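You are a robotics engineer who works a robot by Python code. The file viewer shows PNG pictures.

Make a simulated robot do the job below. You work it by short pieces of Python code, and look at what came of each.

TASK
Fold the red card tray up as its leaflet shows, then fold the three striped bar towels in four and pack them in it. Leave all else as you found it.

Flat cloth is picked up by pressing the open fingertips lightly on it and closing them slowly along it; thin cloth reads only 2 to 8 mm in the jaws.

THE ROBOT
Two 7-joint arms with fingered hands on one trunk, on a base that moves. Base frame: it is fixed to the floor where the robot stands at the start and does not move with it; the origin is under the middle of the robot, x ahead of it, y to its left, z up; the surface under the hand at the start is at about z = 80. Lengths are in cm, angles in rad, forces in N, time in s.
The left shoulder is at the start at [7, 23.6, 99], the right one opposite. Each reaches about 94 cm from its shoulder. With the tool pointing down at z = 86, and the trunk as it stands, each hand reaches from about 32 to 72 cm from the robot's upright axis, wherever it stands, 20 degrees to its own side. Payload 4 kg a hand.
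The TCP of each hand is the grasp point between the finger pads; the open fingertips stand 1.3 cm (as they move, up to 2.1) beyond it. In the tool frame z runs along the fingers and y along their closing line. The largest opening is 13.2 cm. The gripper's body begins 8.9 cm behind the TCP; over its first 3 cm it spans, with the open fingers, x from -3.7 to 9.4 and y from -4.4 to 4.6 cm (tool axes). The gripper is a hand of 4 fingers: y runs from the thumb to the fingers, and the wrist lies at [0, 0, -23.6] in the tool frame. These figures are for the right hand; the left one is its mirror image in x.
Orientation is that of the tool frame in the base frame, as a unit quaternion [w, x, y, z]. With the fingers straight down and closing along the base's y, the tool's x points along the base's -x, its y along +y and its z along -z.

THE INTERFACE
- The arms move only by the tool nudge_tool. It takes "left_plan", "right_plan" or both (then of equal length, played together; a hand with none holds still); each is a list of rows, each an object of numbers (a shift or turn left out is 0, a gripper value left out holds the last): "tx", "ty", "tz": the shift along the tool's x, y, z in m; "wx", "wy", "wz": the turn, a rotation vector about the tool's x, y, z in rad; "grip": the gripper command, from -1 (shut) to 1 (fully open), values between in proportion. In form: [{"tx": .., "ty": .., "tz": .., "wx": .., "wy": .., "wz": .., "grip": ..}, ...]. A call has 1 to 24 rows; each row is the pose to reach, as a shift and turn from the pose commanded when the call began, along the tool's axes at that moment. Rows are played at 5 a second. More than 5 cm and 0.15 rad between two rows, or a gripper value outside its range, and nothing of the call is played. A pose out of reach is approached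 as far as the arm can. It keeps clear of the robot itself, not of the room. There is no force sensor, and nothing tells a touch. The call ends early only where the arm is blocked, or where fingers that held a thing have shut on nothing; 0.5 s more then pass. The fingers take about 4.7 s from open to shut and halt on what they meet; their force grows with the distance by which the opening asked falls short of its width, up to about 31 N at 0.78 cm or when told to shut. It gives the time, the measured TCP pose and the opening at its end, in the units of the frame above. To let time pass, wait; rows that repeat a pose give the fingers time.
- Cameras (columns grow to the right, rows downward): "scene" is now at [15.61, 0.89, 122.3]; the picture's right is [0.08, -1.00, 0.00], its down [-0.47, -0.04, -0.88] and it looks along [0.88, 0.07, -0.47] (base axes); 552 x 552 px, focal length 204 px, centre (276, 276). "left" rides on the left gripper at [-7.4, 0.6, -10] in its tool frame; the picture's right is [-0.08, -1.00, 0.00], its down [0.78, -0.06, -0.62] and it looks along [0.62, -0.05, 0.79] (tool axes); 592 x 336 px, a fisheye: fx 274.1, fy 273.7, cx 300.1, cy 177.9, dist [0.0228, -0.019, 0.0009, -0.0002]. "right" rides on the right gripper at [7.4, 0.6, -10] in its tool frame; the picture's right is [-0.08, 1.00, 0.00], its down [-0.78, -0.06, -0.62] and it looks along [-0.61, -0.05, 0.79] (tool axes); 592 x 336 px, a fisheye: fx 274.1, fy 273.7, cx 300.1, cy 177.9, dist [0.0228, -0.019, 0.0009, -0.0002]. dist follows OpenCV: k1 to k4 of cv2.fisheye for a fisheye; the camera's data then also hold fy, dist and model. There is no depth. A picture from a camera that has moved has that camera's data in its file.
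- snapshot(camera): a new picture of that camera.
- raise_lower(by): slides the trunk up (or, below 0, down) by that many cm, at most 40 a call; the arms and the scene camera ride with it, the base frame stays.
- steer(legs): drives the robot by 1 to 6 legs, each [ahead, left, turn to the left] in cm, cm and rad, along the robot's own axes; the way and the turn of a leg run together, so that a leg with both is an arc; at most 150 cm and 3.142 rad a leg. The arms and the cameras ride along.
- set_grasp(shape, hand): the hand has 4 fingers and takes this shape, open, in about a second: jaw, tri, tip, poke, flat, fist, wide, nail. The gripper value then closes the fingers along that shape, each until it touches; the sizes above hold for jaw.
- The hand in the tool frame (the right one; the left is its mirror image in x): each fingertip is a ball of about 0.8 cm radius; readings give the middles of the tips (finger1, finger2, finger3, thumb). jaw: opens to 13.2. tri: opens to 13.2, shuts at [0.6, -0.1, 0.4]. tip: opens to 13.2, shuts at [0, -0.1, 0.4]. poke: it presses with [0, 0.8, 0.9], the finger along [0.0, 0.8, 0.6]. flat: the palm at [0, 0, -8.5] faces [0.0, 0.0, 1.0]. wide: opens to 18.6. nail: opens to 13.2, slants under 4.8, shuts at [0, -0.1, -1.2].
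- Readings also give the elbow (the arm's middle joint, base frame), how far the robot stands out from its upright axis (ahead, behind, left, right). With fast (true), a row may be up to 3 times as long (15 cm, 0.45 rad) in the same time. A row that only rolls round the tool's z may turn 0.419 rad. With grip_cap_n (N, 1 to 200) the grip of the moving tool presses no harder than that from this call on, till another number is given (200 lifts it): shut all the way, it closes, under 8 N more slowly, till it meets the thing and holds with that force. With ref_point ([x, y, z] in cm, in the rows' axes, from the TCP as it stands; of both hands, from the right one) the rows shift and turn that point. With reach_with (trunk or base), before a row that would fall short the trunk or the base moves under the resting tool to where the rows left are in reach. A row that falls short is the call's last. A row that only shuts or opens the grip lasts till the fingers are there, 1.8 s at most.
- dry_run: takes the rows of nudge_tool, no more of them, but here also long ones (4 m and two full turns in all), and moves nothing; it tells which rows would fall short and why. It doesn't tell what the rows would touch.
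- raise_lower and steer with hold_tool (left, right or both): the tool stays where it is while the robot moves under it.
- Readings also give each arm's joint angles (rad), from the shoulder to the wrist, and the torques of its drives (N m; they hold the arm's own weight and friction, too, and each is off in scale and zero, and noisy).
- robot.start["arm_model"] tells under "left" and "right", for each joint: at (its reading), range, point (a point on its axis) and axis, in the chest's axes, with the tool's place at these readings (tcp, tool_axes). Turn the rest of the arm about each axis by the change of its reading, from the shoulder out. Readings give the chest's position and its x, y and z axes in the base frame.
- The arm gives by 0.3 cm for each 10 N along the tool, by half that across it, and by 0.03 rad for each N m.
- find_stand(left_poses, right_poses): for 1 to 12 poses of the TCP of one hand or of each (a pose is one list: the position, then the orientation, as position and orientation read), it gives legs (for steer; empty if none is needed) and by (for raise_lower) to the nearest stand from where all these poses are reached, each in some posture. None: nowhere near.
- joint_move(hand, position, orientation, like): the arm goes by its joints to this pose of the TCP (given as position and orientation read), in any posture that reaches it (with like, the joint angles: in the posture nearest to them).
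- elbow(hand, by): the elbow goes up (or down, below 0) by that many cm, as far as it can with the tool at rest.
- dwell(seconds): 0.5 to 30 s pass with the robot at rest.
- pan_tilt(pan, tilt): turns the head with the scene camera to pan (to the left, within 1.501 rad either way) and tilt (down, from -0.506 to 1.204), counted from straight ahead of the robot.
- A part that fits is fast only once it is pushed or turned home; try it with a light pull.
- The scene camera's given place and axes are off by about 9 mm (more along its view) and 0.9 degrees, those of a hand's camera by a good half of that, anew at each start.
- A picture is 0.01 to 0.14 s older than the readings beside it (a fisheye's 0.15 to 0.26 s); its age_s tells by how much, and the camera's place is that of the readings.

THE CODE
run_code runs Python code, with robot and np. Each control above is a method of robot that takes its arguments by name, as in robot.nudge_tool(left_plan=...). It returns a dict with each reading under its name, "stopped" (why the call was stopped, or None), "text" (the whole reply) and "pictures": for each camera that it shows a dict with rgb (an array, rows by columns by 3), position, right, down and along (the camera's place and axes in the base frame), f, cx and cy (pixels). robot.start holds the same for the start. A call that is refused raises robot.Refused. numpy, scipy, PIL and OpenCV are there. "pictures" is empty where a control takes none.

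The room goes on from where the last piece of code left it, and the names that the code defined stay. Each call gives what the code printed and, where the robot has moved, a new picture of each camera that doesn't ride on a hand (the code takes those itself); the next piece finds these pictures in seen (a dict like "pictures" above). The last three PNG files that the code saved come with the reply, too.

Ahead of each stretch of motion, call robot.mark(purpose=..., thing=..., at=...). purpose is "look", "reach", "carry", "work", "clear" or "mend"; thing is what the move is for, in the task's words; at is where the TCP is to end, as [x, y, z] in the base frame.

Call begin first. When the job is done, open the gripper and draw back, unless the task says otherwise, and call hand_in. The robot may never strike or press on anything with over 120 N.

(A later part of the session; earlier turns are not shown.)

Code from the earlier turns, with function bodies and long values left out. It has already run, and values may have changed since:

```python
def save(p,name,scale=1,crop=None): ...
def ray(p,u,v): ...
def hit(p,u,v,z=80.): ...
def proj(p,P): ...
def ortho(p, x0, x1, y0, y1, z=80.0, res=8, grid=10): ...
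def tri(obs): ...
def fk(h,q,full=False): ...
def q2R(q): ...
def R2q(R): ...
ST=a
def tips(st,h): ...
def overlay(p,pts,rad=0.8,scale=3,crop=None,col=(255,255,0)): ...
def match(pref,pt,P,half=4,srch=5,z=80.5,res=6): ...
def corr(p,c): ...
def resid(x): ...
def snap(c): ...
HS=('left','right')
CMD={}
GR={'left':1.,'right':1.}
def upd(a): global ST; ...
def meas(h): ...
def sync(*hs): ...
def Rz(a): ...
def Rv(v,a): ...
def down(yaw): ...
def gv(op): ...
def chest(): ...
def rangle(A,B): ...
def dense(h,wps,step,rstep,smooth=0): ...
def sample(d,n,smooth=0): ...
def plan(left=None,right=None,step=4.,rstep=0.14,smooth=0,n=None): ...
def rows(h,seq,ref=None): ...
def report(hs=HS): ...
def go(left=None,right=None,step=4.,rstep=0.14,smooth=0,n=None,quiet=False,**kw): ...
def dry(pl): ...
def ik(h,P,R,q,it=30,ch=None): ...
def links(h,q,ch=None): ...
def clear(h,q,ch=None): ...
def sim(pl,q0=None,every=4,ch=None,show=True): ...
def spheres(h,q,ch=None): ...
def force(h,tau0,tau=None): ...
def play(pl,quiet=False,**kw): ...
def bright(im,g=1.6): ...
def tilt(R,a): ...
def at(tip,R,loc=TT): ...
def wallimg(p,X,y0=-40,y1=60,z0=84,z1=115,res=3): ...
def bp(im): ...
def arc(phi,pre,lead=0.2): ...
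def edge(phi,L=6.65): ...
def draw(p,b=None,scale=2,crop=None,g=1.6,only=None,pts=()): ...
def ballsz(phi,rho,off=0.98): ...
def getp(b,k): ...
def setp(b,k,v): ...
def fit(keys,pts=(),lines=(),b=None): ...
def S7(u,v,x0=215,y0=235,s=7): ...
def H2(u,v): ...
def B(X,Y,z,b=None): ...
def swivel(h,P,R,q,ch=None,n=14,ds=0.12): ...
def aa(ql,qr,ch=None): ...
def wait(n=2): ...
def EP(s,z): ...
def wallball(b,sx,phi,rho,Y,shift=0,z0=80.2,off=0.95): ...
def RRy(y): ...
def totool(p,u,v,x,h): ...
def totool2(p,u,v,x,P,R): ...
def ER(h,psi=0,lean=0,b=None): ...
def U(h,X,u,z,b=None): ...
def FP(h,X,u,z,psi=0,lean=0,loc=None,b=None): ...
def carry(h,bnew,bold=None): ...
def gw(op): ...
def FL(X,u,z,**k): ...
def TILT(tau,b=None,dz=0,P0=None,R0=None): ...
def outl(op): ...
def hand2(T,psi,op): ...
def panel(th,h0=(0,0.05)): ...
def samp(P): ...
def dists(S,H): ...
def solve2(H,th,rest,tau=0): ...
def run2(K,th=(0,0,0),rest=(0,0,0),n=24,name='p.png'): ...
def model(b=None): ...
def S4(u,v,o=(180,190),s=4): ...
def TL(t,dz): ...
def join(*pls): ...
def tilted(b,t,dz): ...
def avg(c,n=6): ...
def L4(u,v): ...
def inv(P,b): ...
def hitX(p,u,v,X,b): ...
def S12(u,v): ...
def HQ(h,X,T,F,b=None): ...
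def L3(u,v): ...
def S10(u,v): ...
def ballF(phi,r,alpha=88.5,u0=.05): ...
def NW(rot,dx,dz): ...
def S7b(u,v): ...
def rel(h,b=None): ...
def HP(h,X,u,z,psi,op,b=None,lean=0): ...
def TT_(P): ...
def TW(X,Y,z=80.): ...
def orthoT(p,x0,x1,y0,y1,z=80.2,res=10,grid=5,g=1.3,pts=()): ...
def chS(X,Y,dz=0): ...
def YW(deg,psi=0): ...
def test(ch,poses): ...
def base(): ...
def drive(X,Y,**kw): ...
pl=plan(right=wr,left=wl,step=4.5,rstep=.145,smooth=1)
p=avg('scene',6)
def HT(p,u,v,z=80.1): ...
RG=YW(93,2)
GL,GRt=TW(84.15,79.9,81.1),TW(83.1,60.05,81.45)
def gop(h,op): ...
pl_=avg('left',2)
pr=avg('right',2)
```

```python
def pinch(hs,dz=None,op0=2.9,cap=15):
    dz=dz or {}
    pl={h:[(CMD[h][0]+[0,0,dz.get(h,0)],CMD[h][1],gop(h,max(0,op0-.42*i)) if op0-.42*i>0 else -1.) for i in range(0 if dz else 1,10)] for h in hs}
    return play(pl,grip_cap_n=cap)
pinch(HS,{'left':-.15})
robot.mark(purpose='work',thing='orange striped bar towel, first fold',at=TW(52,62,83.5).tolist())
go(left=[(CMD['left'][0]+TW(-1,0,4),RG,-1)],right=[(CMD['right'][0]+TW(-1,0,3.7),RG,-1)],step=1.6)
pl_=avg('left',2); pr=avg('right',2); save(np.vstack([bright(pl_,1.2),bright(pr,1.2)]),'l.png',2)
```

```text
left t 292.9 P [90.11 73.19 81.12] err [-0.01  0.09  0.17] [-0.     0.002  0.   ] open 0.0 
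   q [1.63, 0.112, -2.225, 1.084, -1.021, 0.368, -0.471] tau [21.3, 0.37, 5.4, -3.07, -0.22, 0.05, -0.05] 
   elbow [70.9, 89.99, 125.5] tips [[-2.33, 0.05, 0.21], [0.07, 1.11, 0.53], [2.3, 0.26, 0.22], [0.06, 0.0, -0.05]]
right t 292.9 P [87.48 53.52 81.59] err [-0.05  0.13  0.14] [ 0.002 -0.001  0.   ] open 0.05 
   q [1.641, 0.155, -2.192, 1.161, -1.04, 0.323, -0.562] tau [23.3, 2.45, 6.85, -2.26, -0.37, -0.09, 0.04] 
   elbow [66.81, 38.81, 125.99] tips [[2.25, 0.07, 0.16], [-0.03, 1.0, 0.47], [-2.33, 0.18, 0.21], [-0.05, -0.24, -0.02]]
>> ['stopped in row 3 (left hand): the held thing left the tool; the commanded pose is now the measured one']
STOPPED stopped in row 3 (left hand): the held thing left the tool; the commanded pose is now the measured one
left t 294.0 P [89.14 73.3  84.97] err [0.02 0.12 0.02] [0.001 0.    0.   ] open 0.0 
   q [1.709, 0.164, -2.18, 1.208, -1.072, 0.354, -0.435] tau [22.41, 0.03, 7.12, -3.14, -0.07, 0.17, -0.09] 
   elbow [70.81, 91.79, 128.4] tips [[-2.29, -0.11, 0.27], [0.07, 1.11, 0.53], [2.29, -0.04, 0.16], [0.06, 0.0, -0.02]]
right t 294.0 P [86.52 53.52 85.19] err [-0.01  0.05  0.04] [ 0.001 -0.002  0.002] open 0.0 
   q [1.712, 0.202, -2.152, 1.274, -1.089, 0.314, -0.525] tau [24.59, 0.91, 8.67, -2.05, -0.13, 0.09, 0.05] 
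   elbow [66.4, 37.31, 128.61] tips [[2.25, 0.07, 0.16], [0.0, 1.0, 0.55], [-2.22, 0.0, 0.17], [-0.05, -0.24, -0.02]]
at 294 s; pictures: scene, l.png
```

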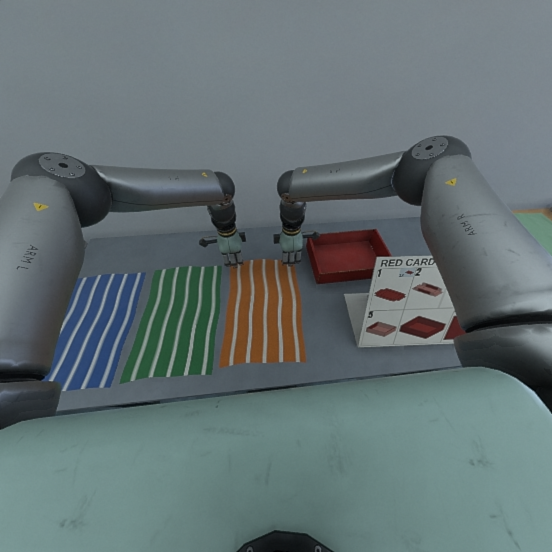

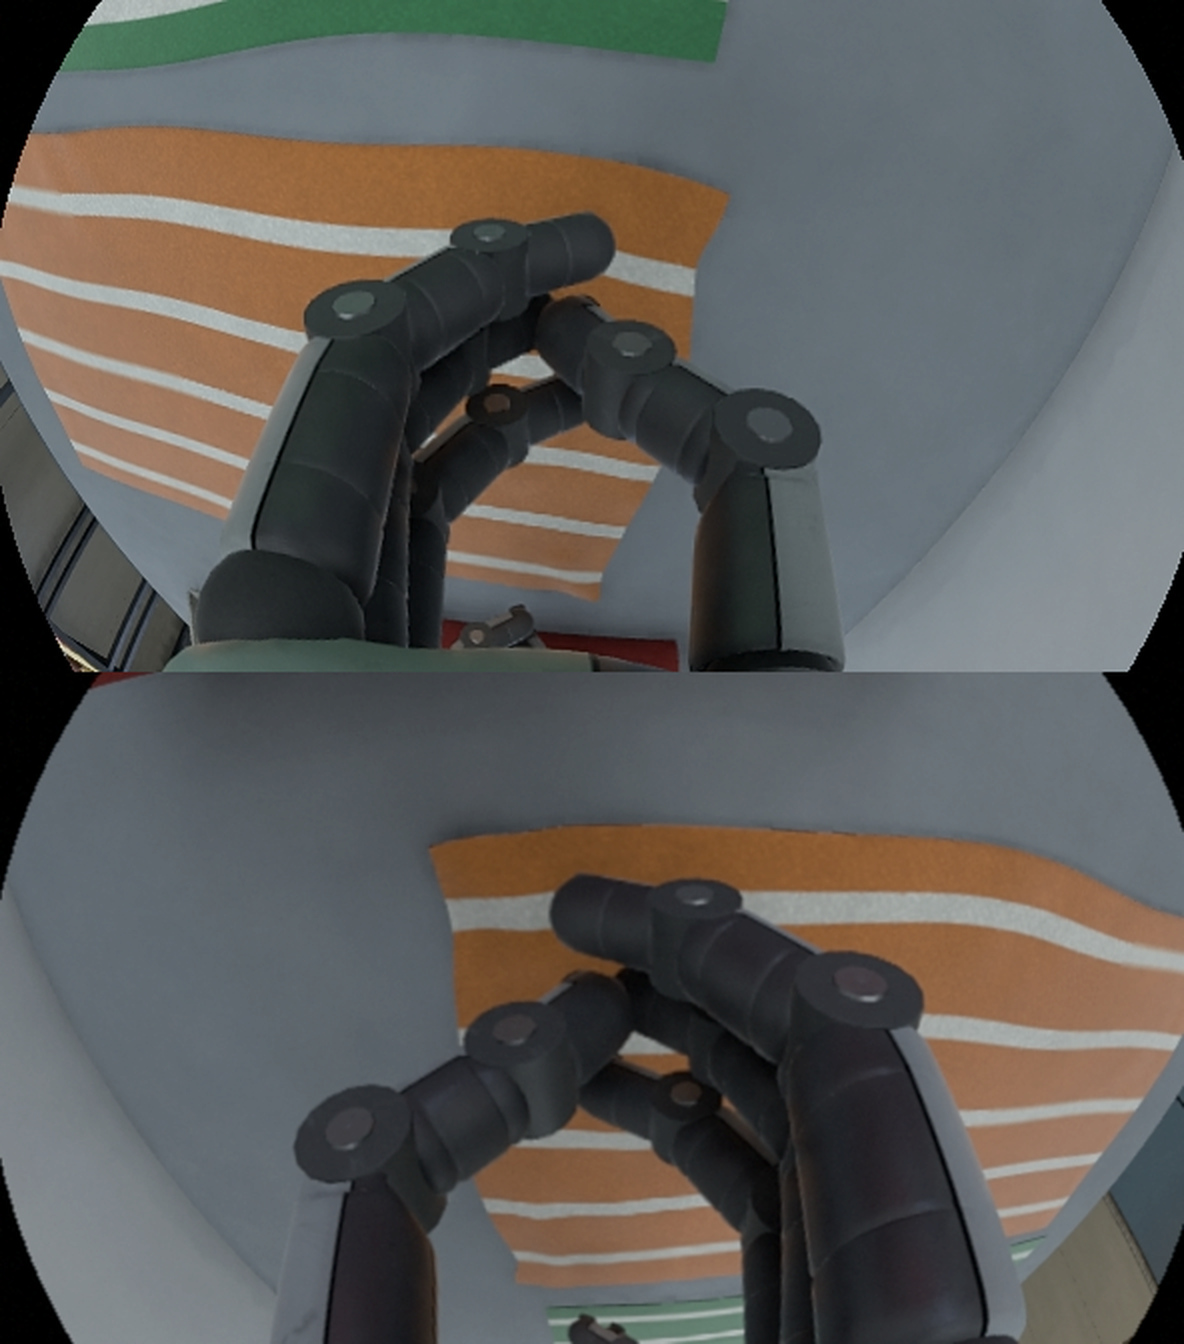

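```python
sync()
print(HT(pl_,700,285,79.95),HT(pl_,727,195,79.95),HT(pr,452,1004-672-70),HT(pr,430,848-672))
RG=YW(93,2.2)
GL,GRt=TW(82.85,79.9,80.85),TW(81.95,60.05,81.3)
robot.mark(purpose='mend',thing='far corners of the orange striped bar towel',at=GRt.tolist())
go(left=[(GL+[0,0,2.2],RG,gv(5.2)),(GL+[0,0,.8],RG,None,1),(GL,RG,None,.4)],right=[(GRt+[0,0,2.2],RG,gw(5.2)),(GRt+[0,0,.8],RG,None,1),(GRt,RG,None,.4)],step=.35)
play({h:[(CMD[h][0],CMD[h][1],gop(h,5.2-.36*i)) for i in range(1,11)] for h in HS},grip_cap_n=15)
pl_=avg('left',2); pr=avg('right',2); save(np.vstack([bright(pl_,1.2),bright(pr,1.2)]),'l.png',2)
```

```text
[87.07 78.96] [87.22 82.32] [86.23 60.75] [86.42 57.94]
left t 297.1 P [88.84 73.18 81.16] err [ 0.02 -0.02  0.31] [-0.001 -0.01   0.   ] open 5.14 
   q [1.632, 0.143, -2.197, 1.157, -1.028, 0.316, -0.443] tau [19.34, -0.32, 5.7, -2.15, 0.42, 0.12, -0.05] 
   elbow [70.88, 91.01, 125.68] tips [[-2.28, 3.42, 0.53], [0.03, 3.39, 0.55], [2.31, 3.41, 0.52], [0.02, -3.49, 0.39]]
right t 297.1 P [86.41 53.5  81.66] err [0.03 0.02 0.36] [ 0.002 -0.01   0.   ] open 5.14 
   q [1.642, 0.185, -2.169, 1.22, -1.047, 0.281, -0.539] tau [20.04, 0.15, 7.1, -0.73, 0.16, 0.35, -0.01] 
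   elbow [66.59, 37.8, 126.1] tips [[2.36, 3.43, 0.53], [0.01, 3.37, 0.49], [-2.3, 3.41, 0.57], [0.08, -3.5, 0.34]]
left t 303.1 P [88.78 73.17 81.  ] err [-0.04 -0.03  0.15] [ 0.002 -0.002  0.   ] open 1.22 
   q [1.632, 0.141, -2.197, 1.155, -1.03, 0.321, -0.445] tau [21.65, 0.84, 6.61, -2.32, 0.03, 0.06, -0.07] 
   elbow [70.88, 91.01, 125.68] tips [[-2.31, 1.37, 0.37], [0.0, 1.25, 0.4], [2.23, 1.21, 0.44], [-0.02, -1.0, 0.12]]
right t 303.1 P [86.36 53.48 81.44] err [-0.02 -0.    0.14] [ 0.001 -0.     0.   ] open 1.19 
   q [1.639, 0.182, -2.173, 1.213, -1.049, 0.291, -0.545] tau [22.84, 0.69, 7.67, -1.65, 0.03, -0.02, 0.02] 
   elbow [66.6, 38.0, 126.01] tips [[2.32, 1.16, 0.41], [-0.05, 1.16, 0.41], [-2.29, 1.03, 0.44], [0.0, -0.87, 0.14]]
at 304 s; pictures: scene, l.png
```

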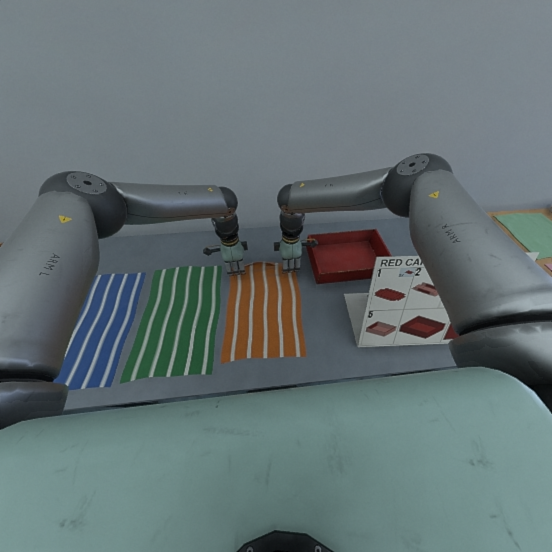

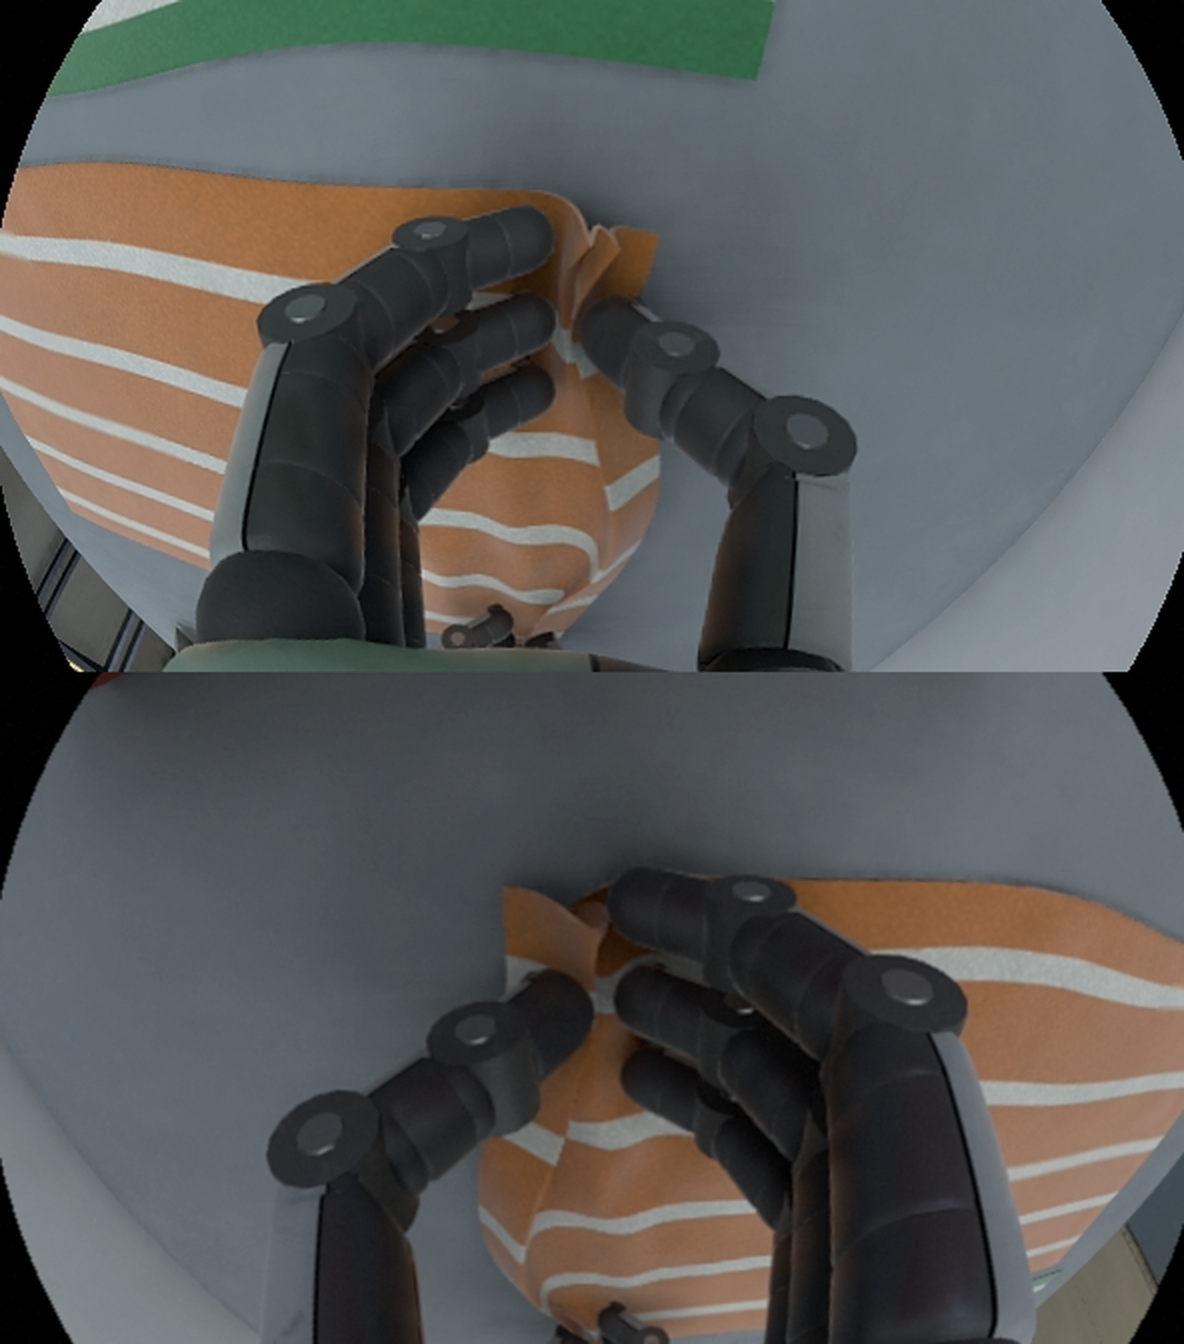

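```python
play({h:[(CMD[h][0],CMD[h][1],g_) for g_ in (gop(h,1.1),gop(h,.7),gop(h,.3),-1,-1)] for h in HS},grip_cap_n=15)
robot.mark(purpose='work',thing='orange striped bar towel, first fold',at=TW(54,62,83.5).tolist())
ok=go(left=[(CMD['left'][0]+TW(-1,0,4.2),RG,-1)],right=[(CMD['right'][0]+TW(-1,0,3.9),RG,-1)],step=1.2)
pl_=avg('left',2); pr=avg('right',2); save(np.vstack([bright(pl_,1.2),bright(pr,1.2)]),'l.png',2)
p=avg('scene',4); save(orthoT(p,40,100,50,100,res=12),'o.png')
```

```text
left t 305.3 P [88.81 73.15 81.02] err [-0.01 -0.05  0.17] [-0.001 -0.002  0.   ] open 0.46 
   q [1.632, 0.141, -2.197, 1.154, -1.03, 0.321, -0.445] tau [21.07, 0.25, 5.97, -2.62, -0.15, 0.11, -0.07] 
   elbow [70.88, 91.01, 125.68] tips [[-2.31, 0.56, 0.31], [0.02, 1.15, 0.45], [2.23, 0.5, 0.3], [0.03, -0.6, 0.17]]
right t 305.3 P [86.42 53.49 81.52] err [0.04 0.01 0.22] [ 0.004 -0.     0.   ] open 0.44 
   q [1.641, 0.182, -2.171, 1.211, -1.049, 0.291, -0.546] tau [21.97, 1.2, 7.21, -0.83, -0.32, 0.1, 0.07] 
   elbow [66.6, 38.0, 126.01] tips [[2.29, 0.41, 0.2], [-0.02, 1.14, 0.55], [-2.29, 0.38, 0.26], [0.0, -0.51, 0.07]]
left t 306.9 P [87.79 73.31 85.14] err [-0.04  0.03  0.09] [ 0.001 -0.003  0.   ] open 0.28 
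   q [1.712, 0.195, -2.152, 1.278, -1.086, 0.314, -0.407] tau [22.3, 0.07, 7.46, -2.77, -0.18, 0.11, -0.07] 
   elbow [70.8, 92.8, 128.49] tips [[-2.31, 0.46, 0.17], [0.02, 1.15, 0.45], [2.24, 0.44, 0.28], [0.02, -0.49, 0.12]]
right t 306.9 P [85.31 53.62 85.22] err [-0.07  0.06  0.02] [ 0.001 -0.     0.   ] open 0.04 
   q [1.712, 0.229, -2.131, 1.328, -1.101, 0.286, -0.504] tau [24.43, 1.78, 8.86, -1.36, -0.23, -0.08, 0.08] 
   elbow [66.21, 36.4, 128.6] tips [[2.26, 0.07, 0.19], [-0.1, 1.34, 0.59], [-2.27, 0.25, 0.18], [-0.05, -0.25, -0.07]]
at 308 s; pictures: scene, l.png, o.png
```

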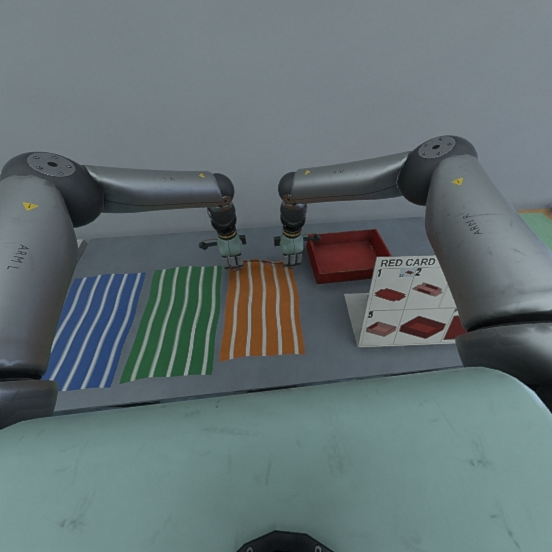

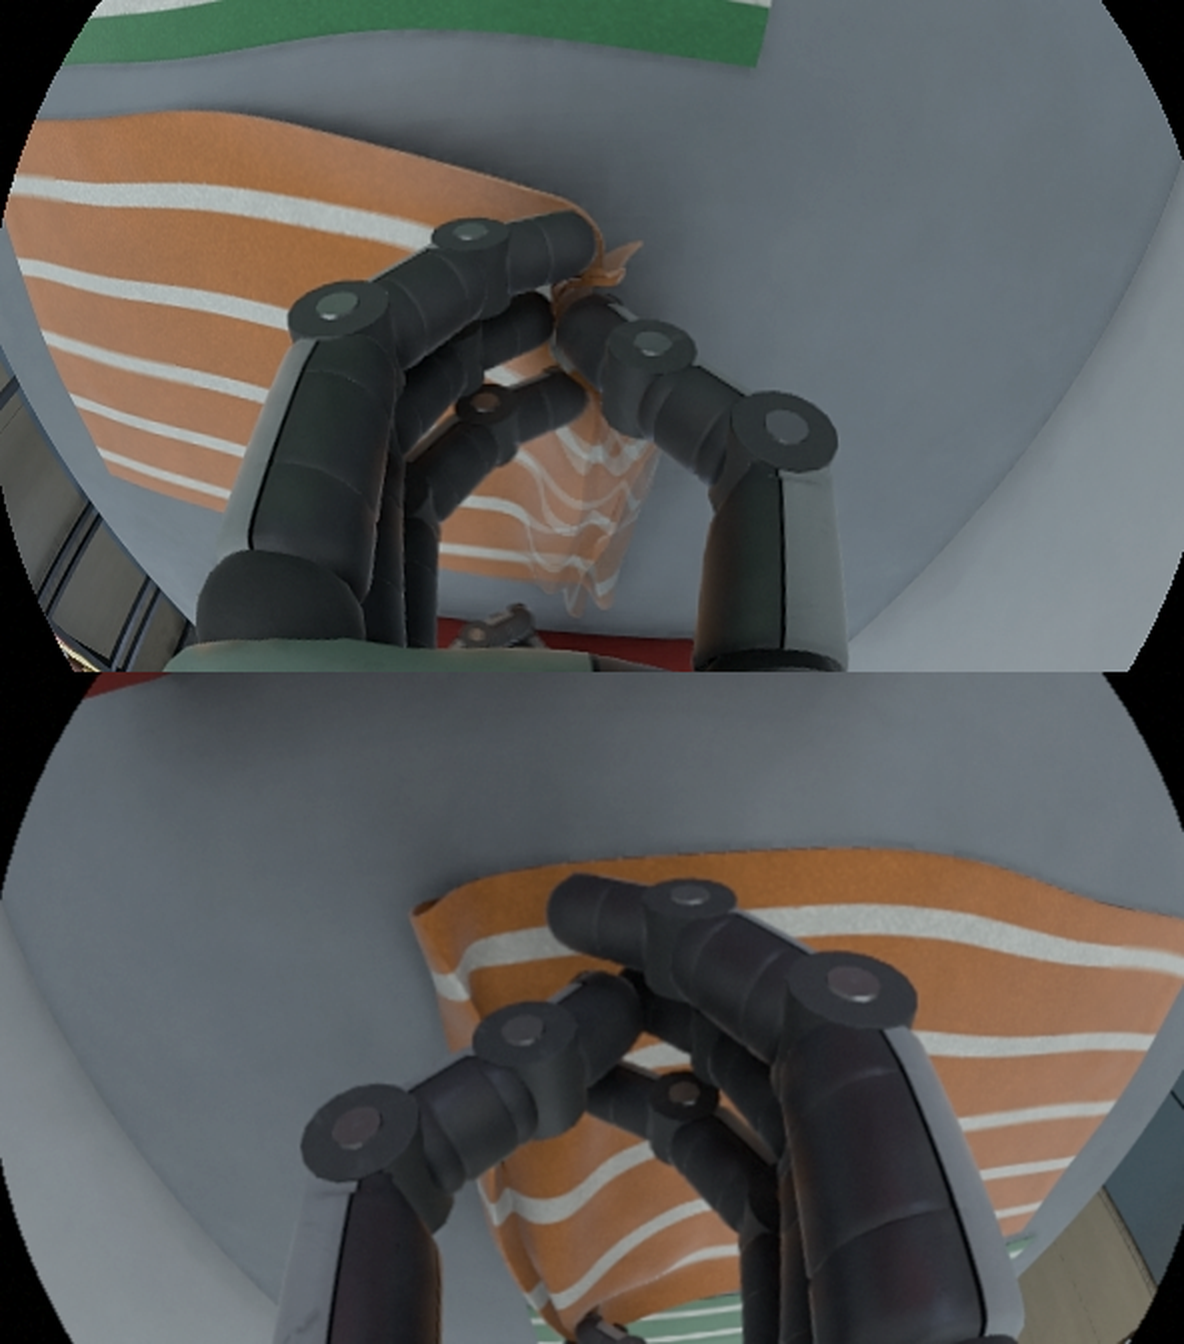

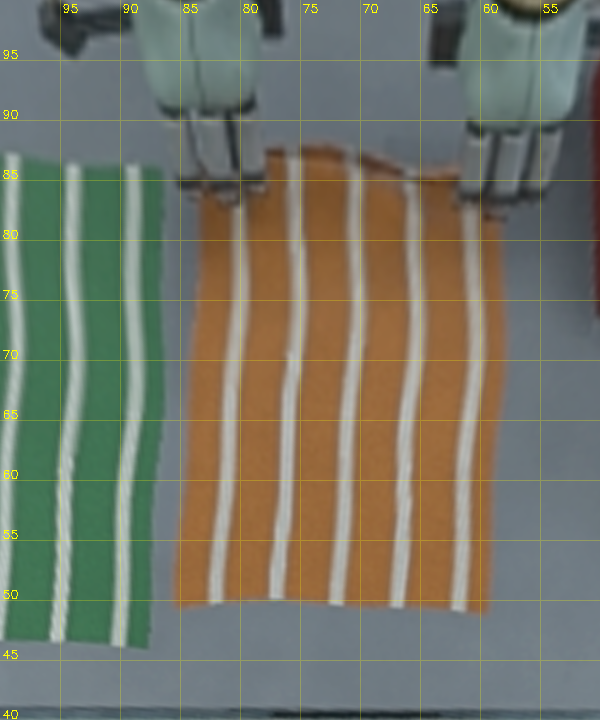

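```python
pl_=avg('left',2); pr=avg('right',2); save(np.vstack([bright(pl_,1.3),bright(pr,1.3)]),'l.png',2)
save(orthoT(pr,70,92,52,74,z=80.3,res=30,grid=2),'o.png'); print([TT_(t).round(1) for t in tips(ST,'right')])
```

```text
[array([80.9, 57.8]), array([79.5, 60.1]), array([80.5, 62.4]), array([81.1, 60.2])]
at 308 s; pictures: l.png, o.png
```

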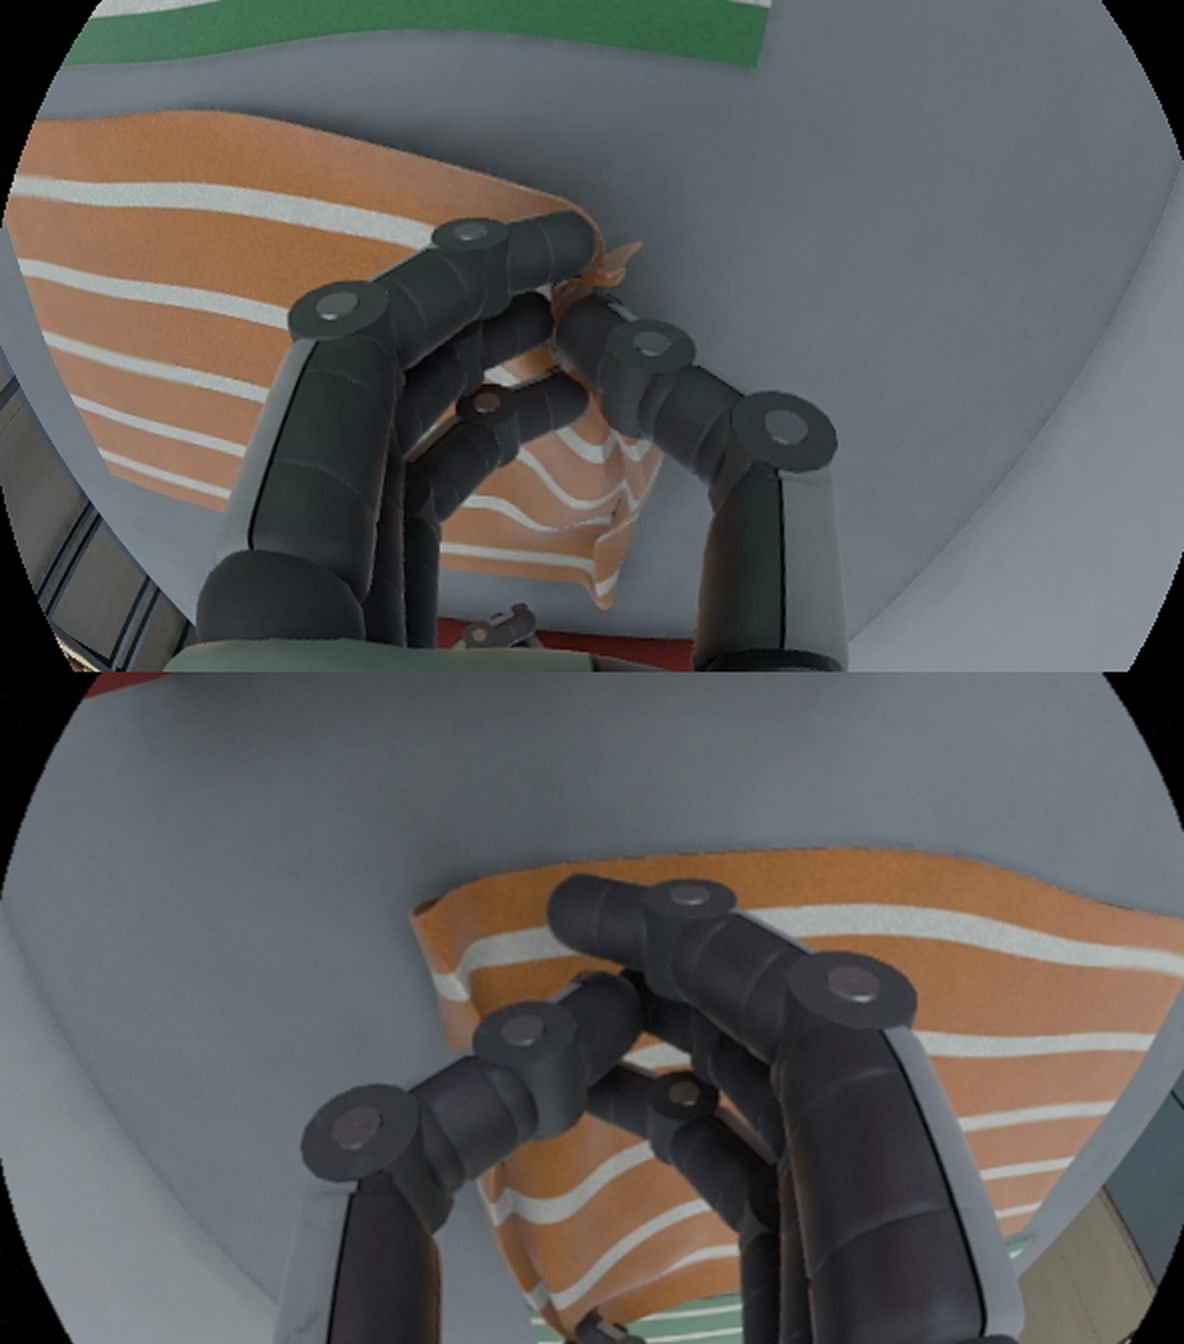

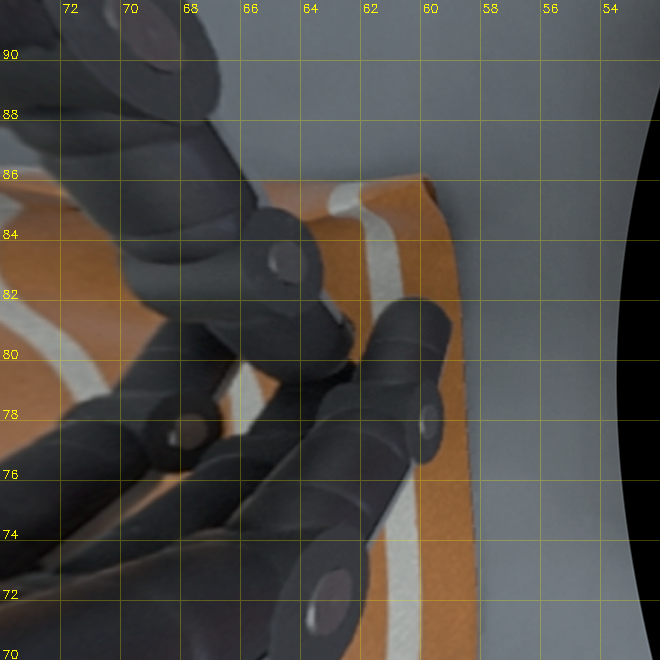

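```python
GRt=TW(83.4,61.3,81.3)
robot.mark(purpose='mend',thing='far right corner of the orange striped bar towel',at=GRt.tolist())
Pl=CMD['left'][0]+TW(1,-1.2,-1.2)
go(right=[(GRt+[0,0,4],RG,gw(5.4)),(GRt+[0,0,4],RG,gw(5.4),1),(GRt+[0,0,.8],RG,None,1.2),(GRt,RG,None,.4)],left=[(Pl,RG,-1)],step=.5,n=13)
pr=avg('right',2); im0=bright(pr,1.3)
play({'right':[(CMD['right'][0],RG,gw(5.4-.42*i) if 5.4-.42*i>0 else -1) for i in range(1,15)]},grip_cap_n=12)
pr=avg('right',2); save(np.vstack([im0,bright(pr,1.3)]),'l.png',2)
```

```text
left t 310.9 P [88.63 72.02 83.89] err [-0.1   0.02  0.04] [-0.001 -0.002  0.   ] open 0.24 
   q [1.676, 0.138, -2.164, 1.183, -1.075, 0.337, -0.428] tau [22.4, 0.13, 7.25, -3.09, 0.08, 0.07, -0.07] 
   elbow [70.92, 90.81, 127.32] tips [[-2.31, 0.46, 0.17], [0.0, 1.22, 0.62], [2.23, 0.28, 0.26], [0.02, -0.49, 0.12]]
right t 310.9 P [87.96 54.62 81.63] err [0.04 0.   0.33] [ 0.002 -0.007  0.   ] open 5.3 
   q [1.623, 0.126, -2.169, 1.115, -1.061, 0.319, -0.574] tau [21.45, 1.49, 6.65, -0.87, -0.01, 0.0, 0.01] 
   elbow [66.91, 39.93, 125.52] tips [[2.29, 3.53, 0.55], [0.0, 3.45, 0.55], [-2.36, 3.47, 0.55], [0.02, -3.56, 0.28]]
right t 315.9 P [87.91 54.64 81.51] err [-0.01  0.02  0.21] [0.002 0.001 0.   ] open 0.65 
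   q [1.62, 0.12, -2.173, 1.101, -1.066, 0.333, -0.581] tau [22.19, 1.06, 6.9, -1.88, 0.21, -0.07, 0.02] 
   elbow [67.01, 40.11, 125.3] tips [[2.26, 0.65, 0.36], [0.08, 1.1, 0.55], [-2.28, 0.64, 0.3], [0.04, -0.71, 0.09]]
at 316 s; pictures: scene, l.png
```

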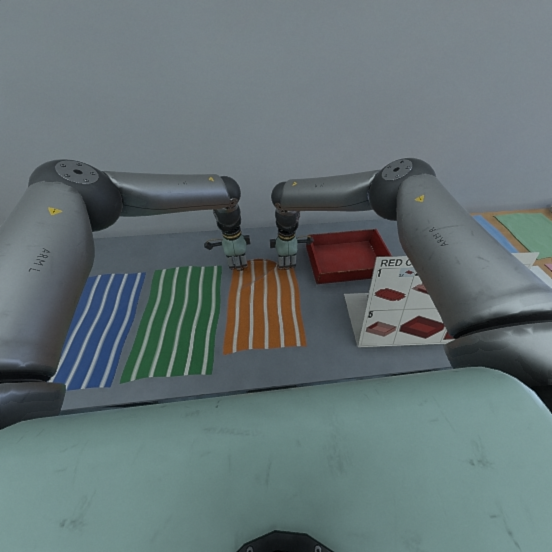

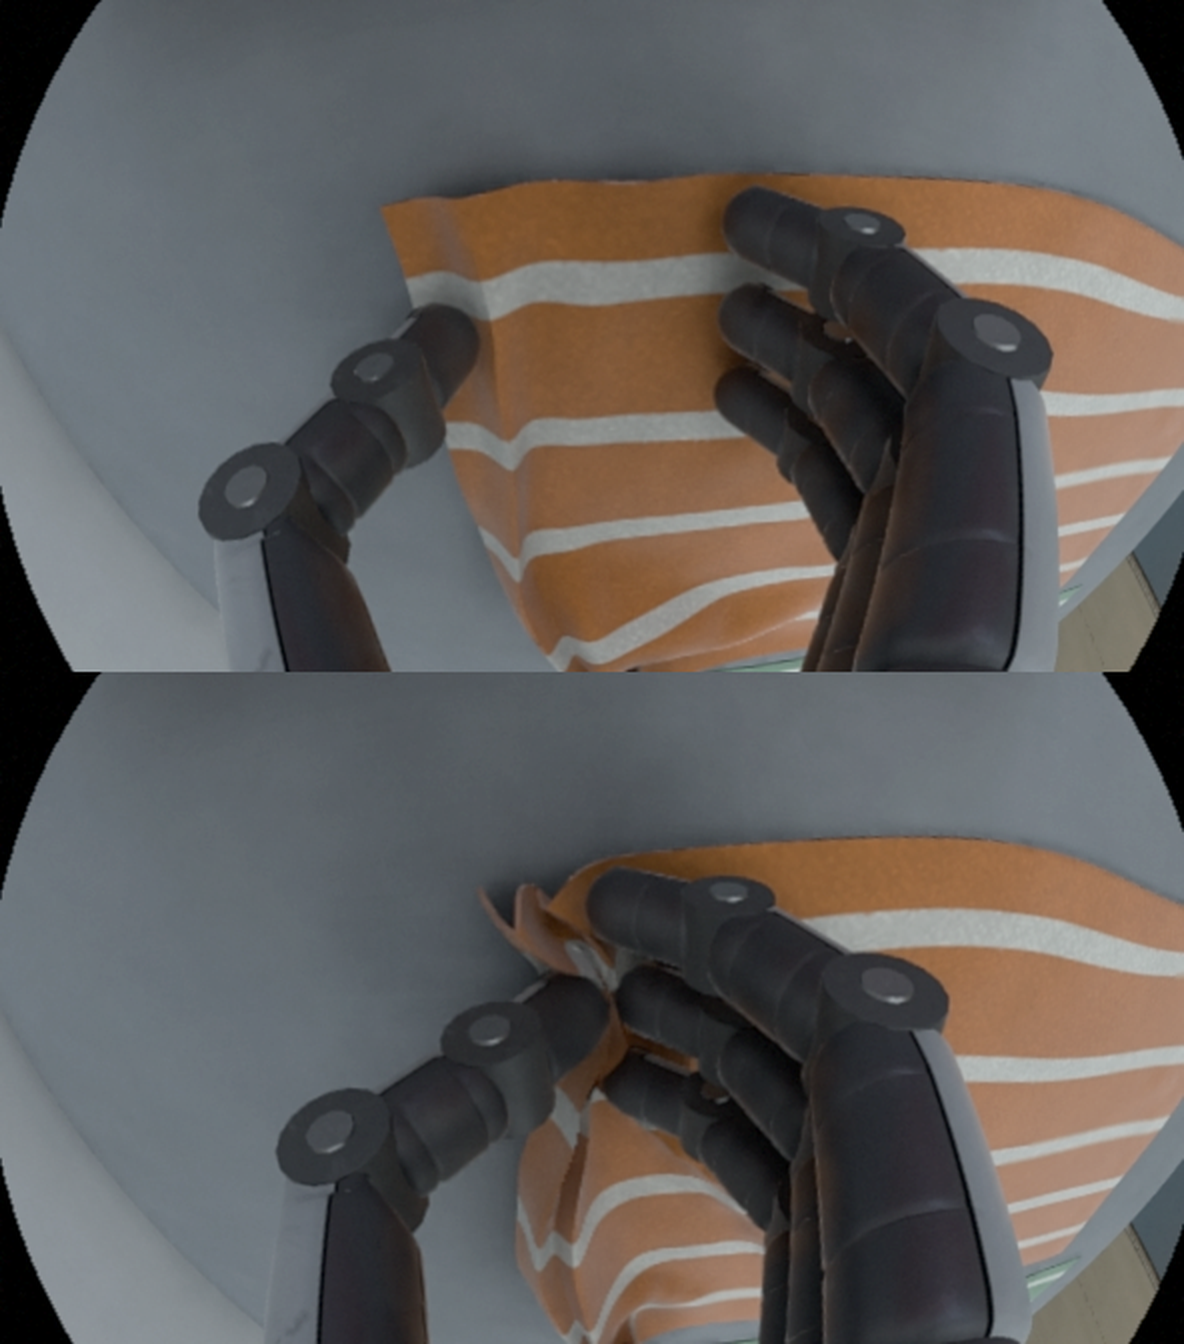

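```python
robot.mark(purpose='work',thing='orange striped bar towel, first fold',at=TW(56,62,83.5).tolist())
ok=go(left=[(TW(80.5,78.9,86.5),RG,-1)],right=[(TW(80.8,61.9,86.8),RG,-1)],step=1.5)
pl_=avg('left',1); pr=avg('right',1); save(np.vstack([bright(pl_,1.3),bright(pr,1.3)]),'l.png',2)
p=avg('scene',4); save(orthoT(p,40,100,50,100,res=14),'o.png')
```

```text
left t 318.1 P [86.36 72.41 86.51] err [-0.04  0.02  0.01] [ 0.001 -0.003  0.   ] open 0.12 
   q [1.737, 0.209, -2.117, 1.351, -1.114, 0.295, -0.361] tau [21.73, 0.43, 8.14, -3.11, 0.03, 0.12, -0.08] 
   elbow [70.58, 93.2, 129.39] tips [[-2.24, 0.22, 0.18], [-0.07, 1.23, 0.57], [2.23, 0.14, 0.26], [0.0, -0.4, 0.08]]
right t 318.1 P [85.33 55.55 86.92] err [-0.05  0.13  0.12] [ 0.001 -0.     0.   ] open 0.1 
   q [1.742, 0.192, -2.121, 1.33, -1.119, 0.314, -0.469] tau [24.28, 1.04, 8.79, -1.67, -0.14, 0.07, 0.1] 
   elbow [66.31, 37.71, 129.59] tips [[2.28, 0.45, 0.31], [0.06, 1.21, 0.6], [-2.26, 0.11, 0.33], [0.05, -0.54, 0.2]]
at 318 s; pictures: scene, l.png, o.png
```

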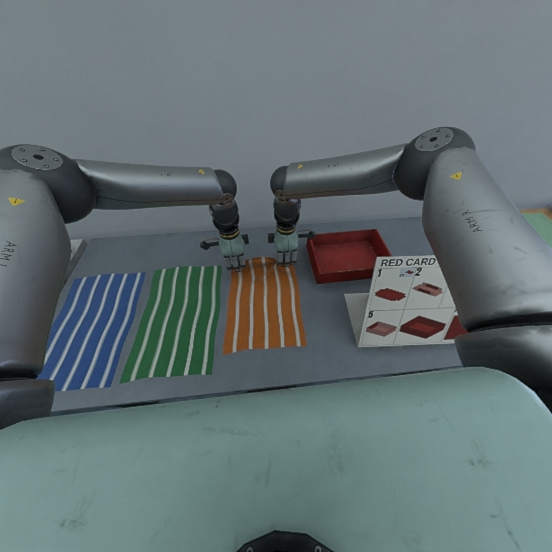

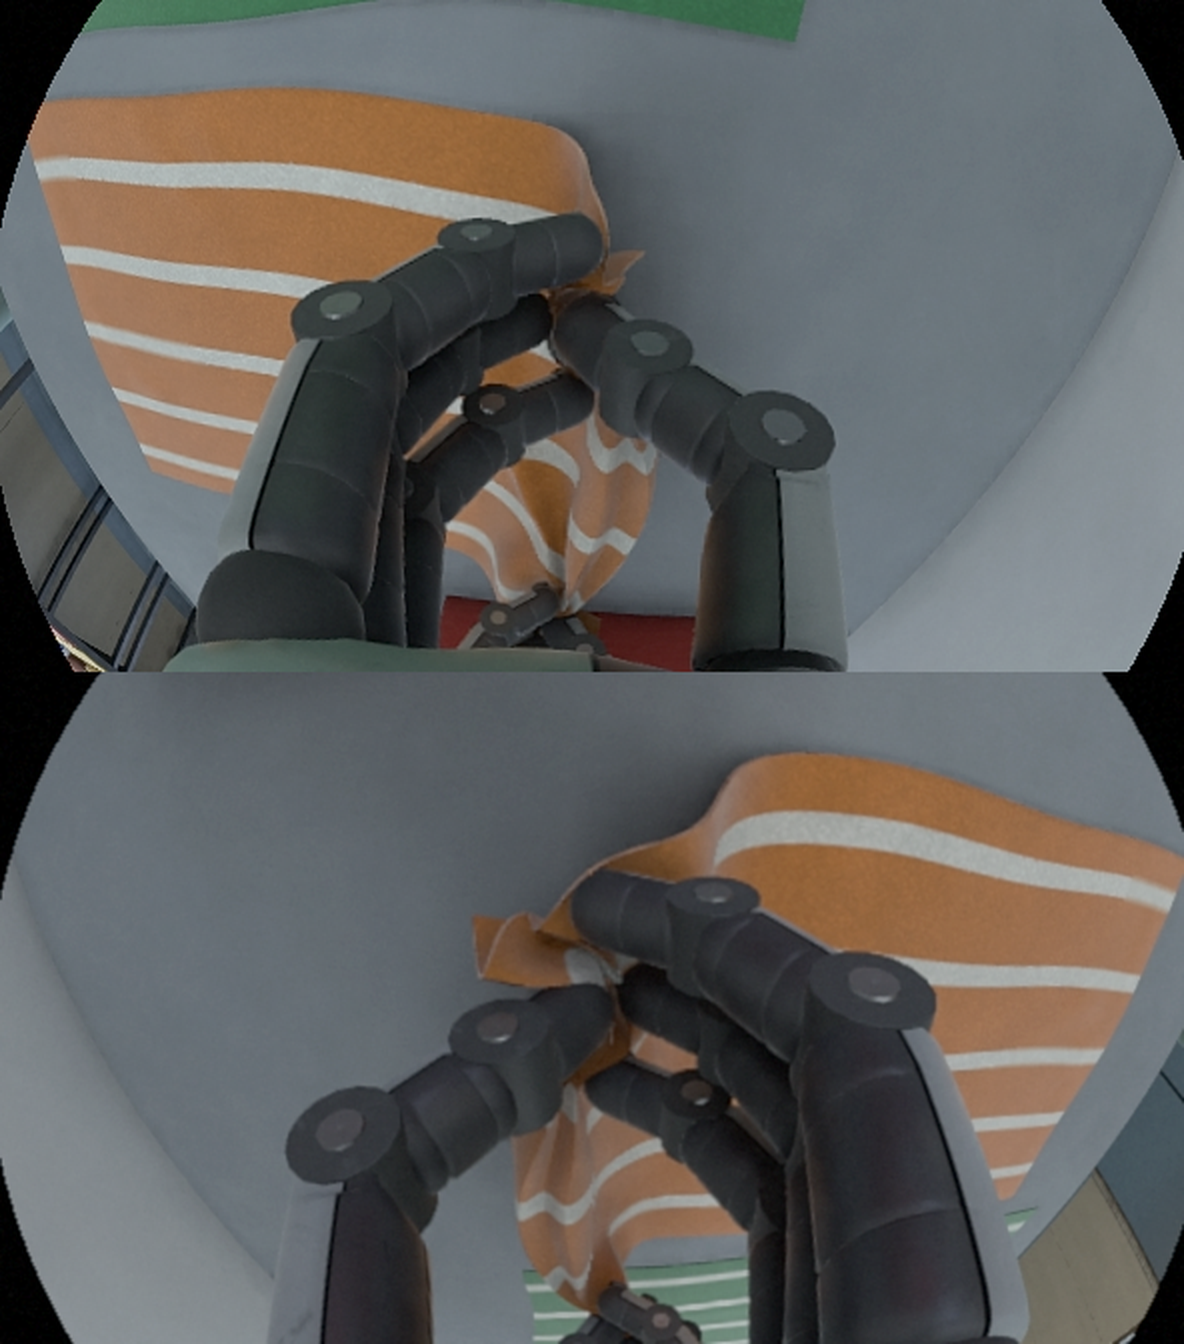

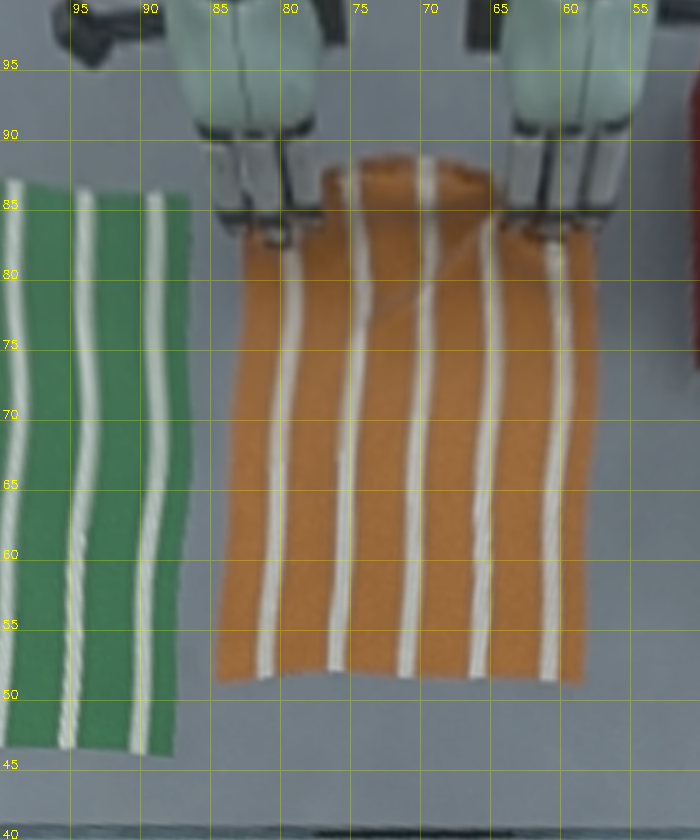

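```python
print(CMD, GR)
p=snap('scene'); save(p['rgb'],'a.png',2)
pl_=snap('left'); save(pl_['rgb'],'b.png',2)
pr_=snap('right'); save(pr_['rgb'],'c.png',2)
```

```text
{'left': (array([86.40320467, 72.38747283, 86.5       ]), array([[-0.02563731, -0.99893447, -0.03837519],
       [-0.99967131,  0.02561842,  0.00098416],
       [ 0.        ,  0.03838781, -0.99926292]])), 'right': (array([85.37763669, 55.41578434, 86.8       ]), array([[-0.02563731, -0.99893447, -0.03837519],
       [-0.99967131,  0.02561842,  0.00098416],
       [ 0.        ,  0.03838781, -0.99926292]]))} {'left': -1.0, 'right': -1.0}
at 318 s; pictures: a.png, b.png, c.png
```

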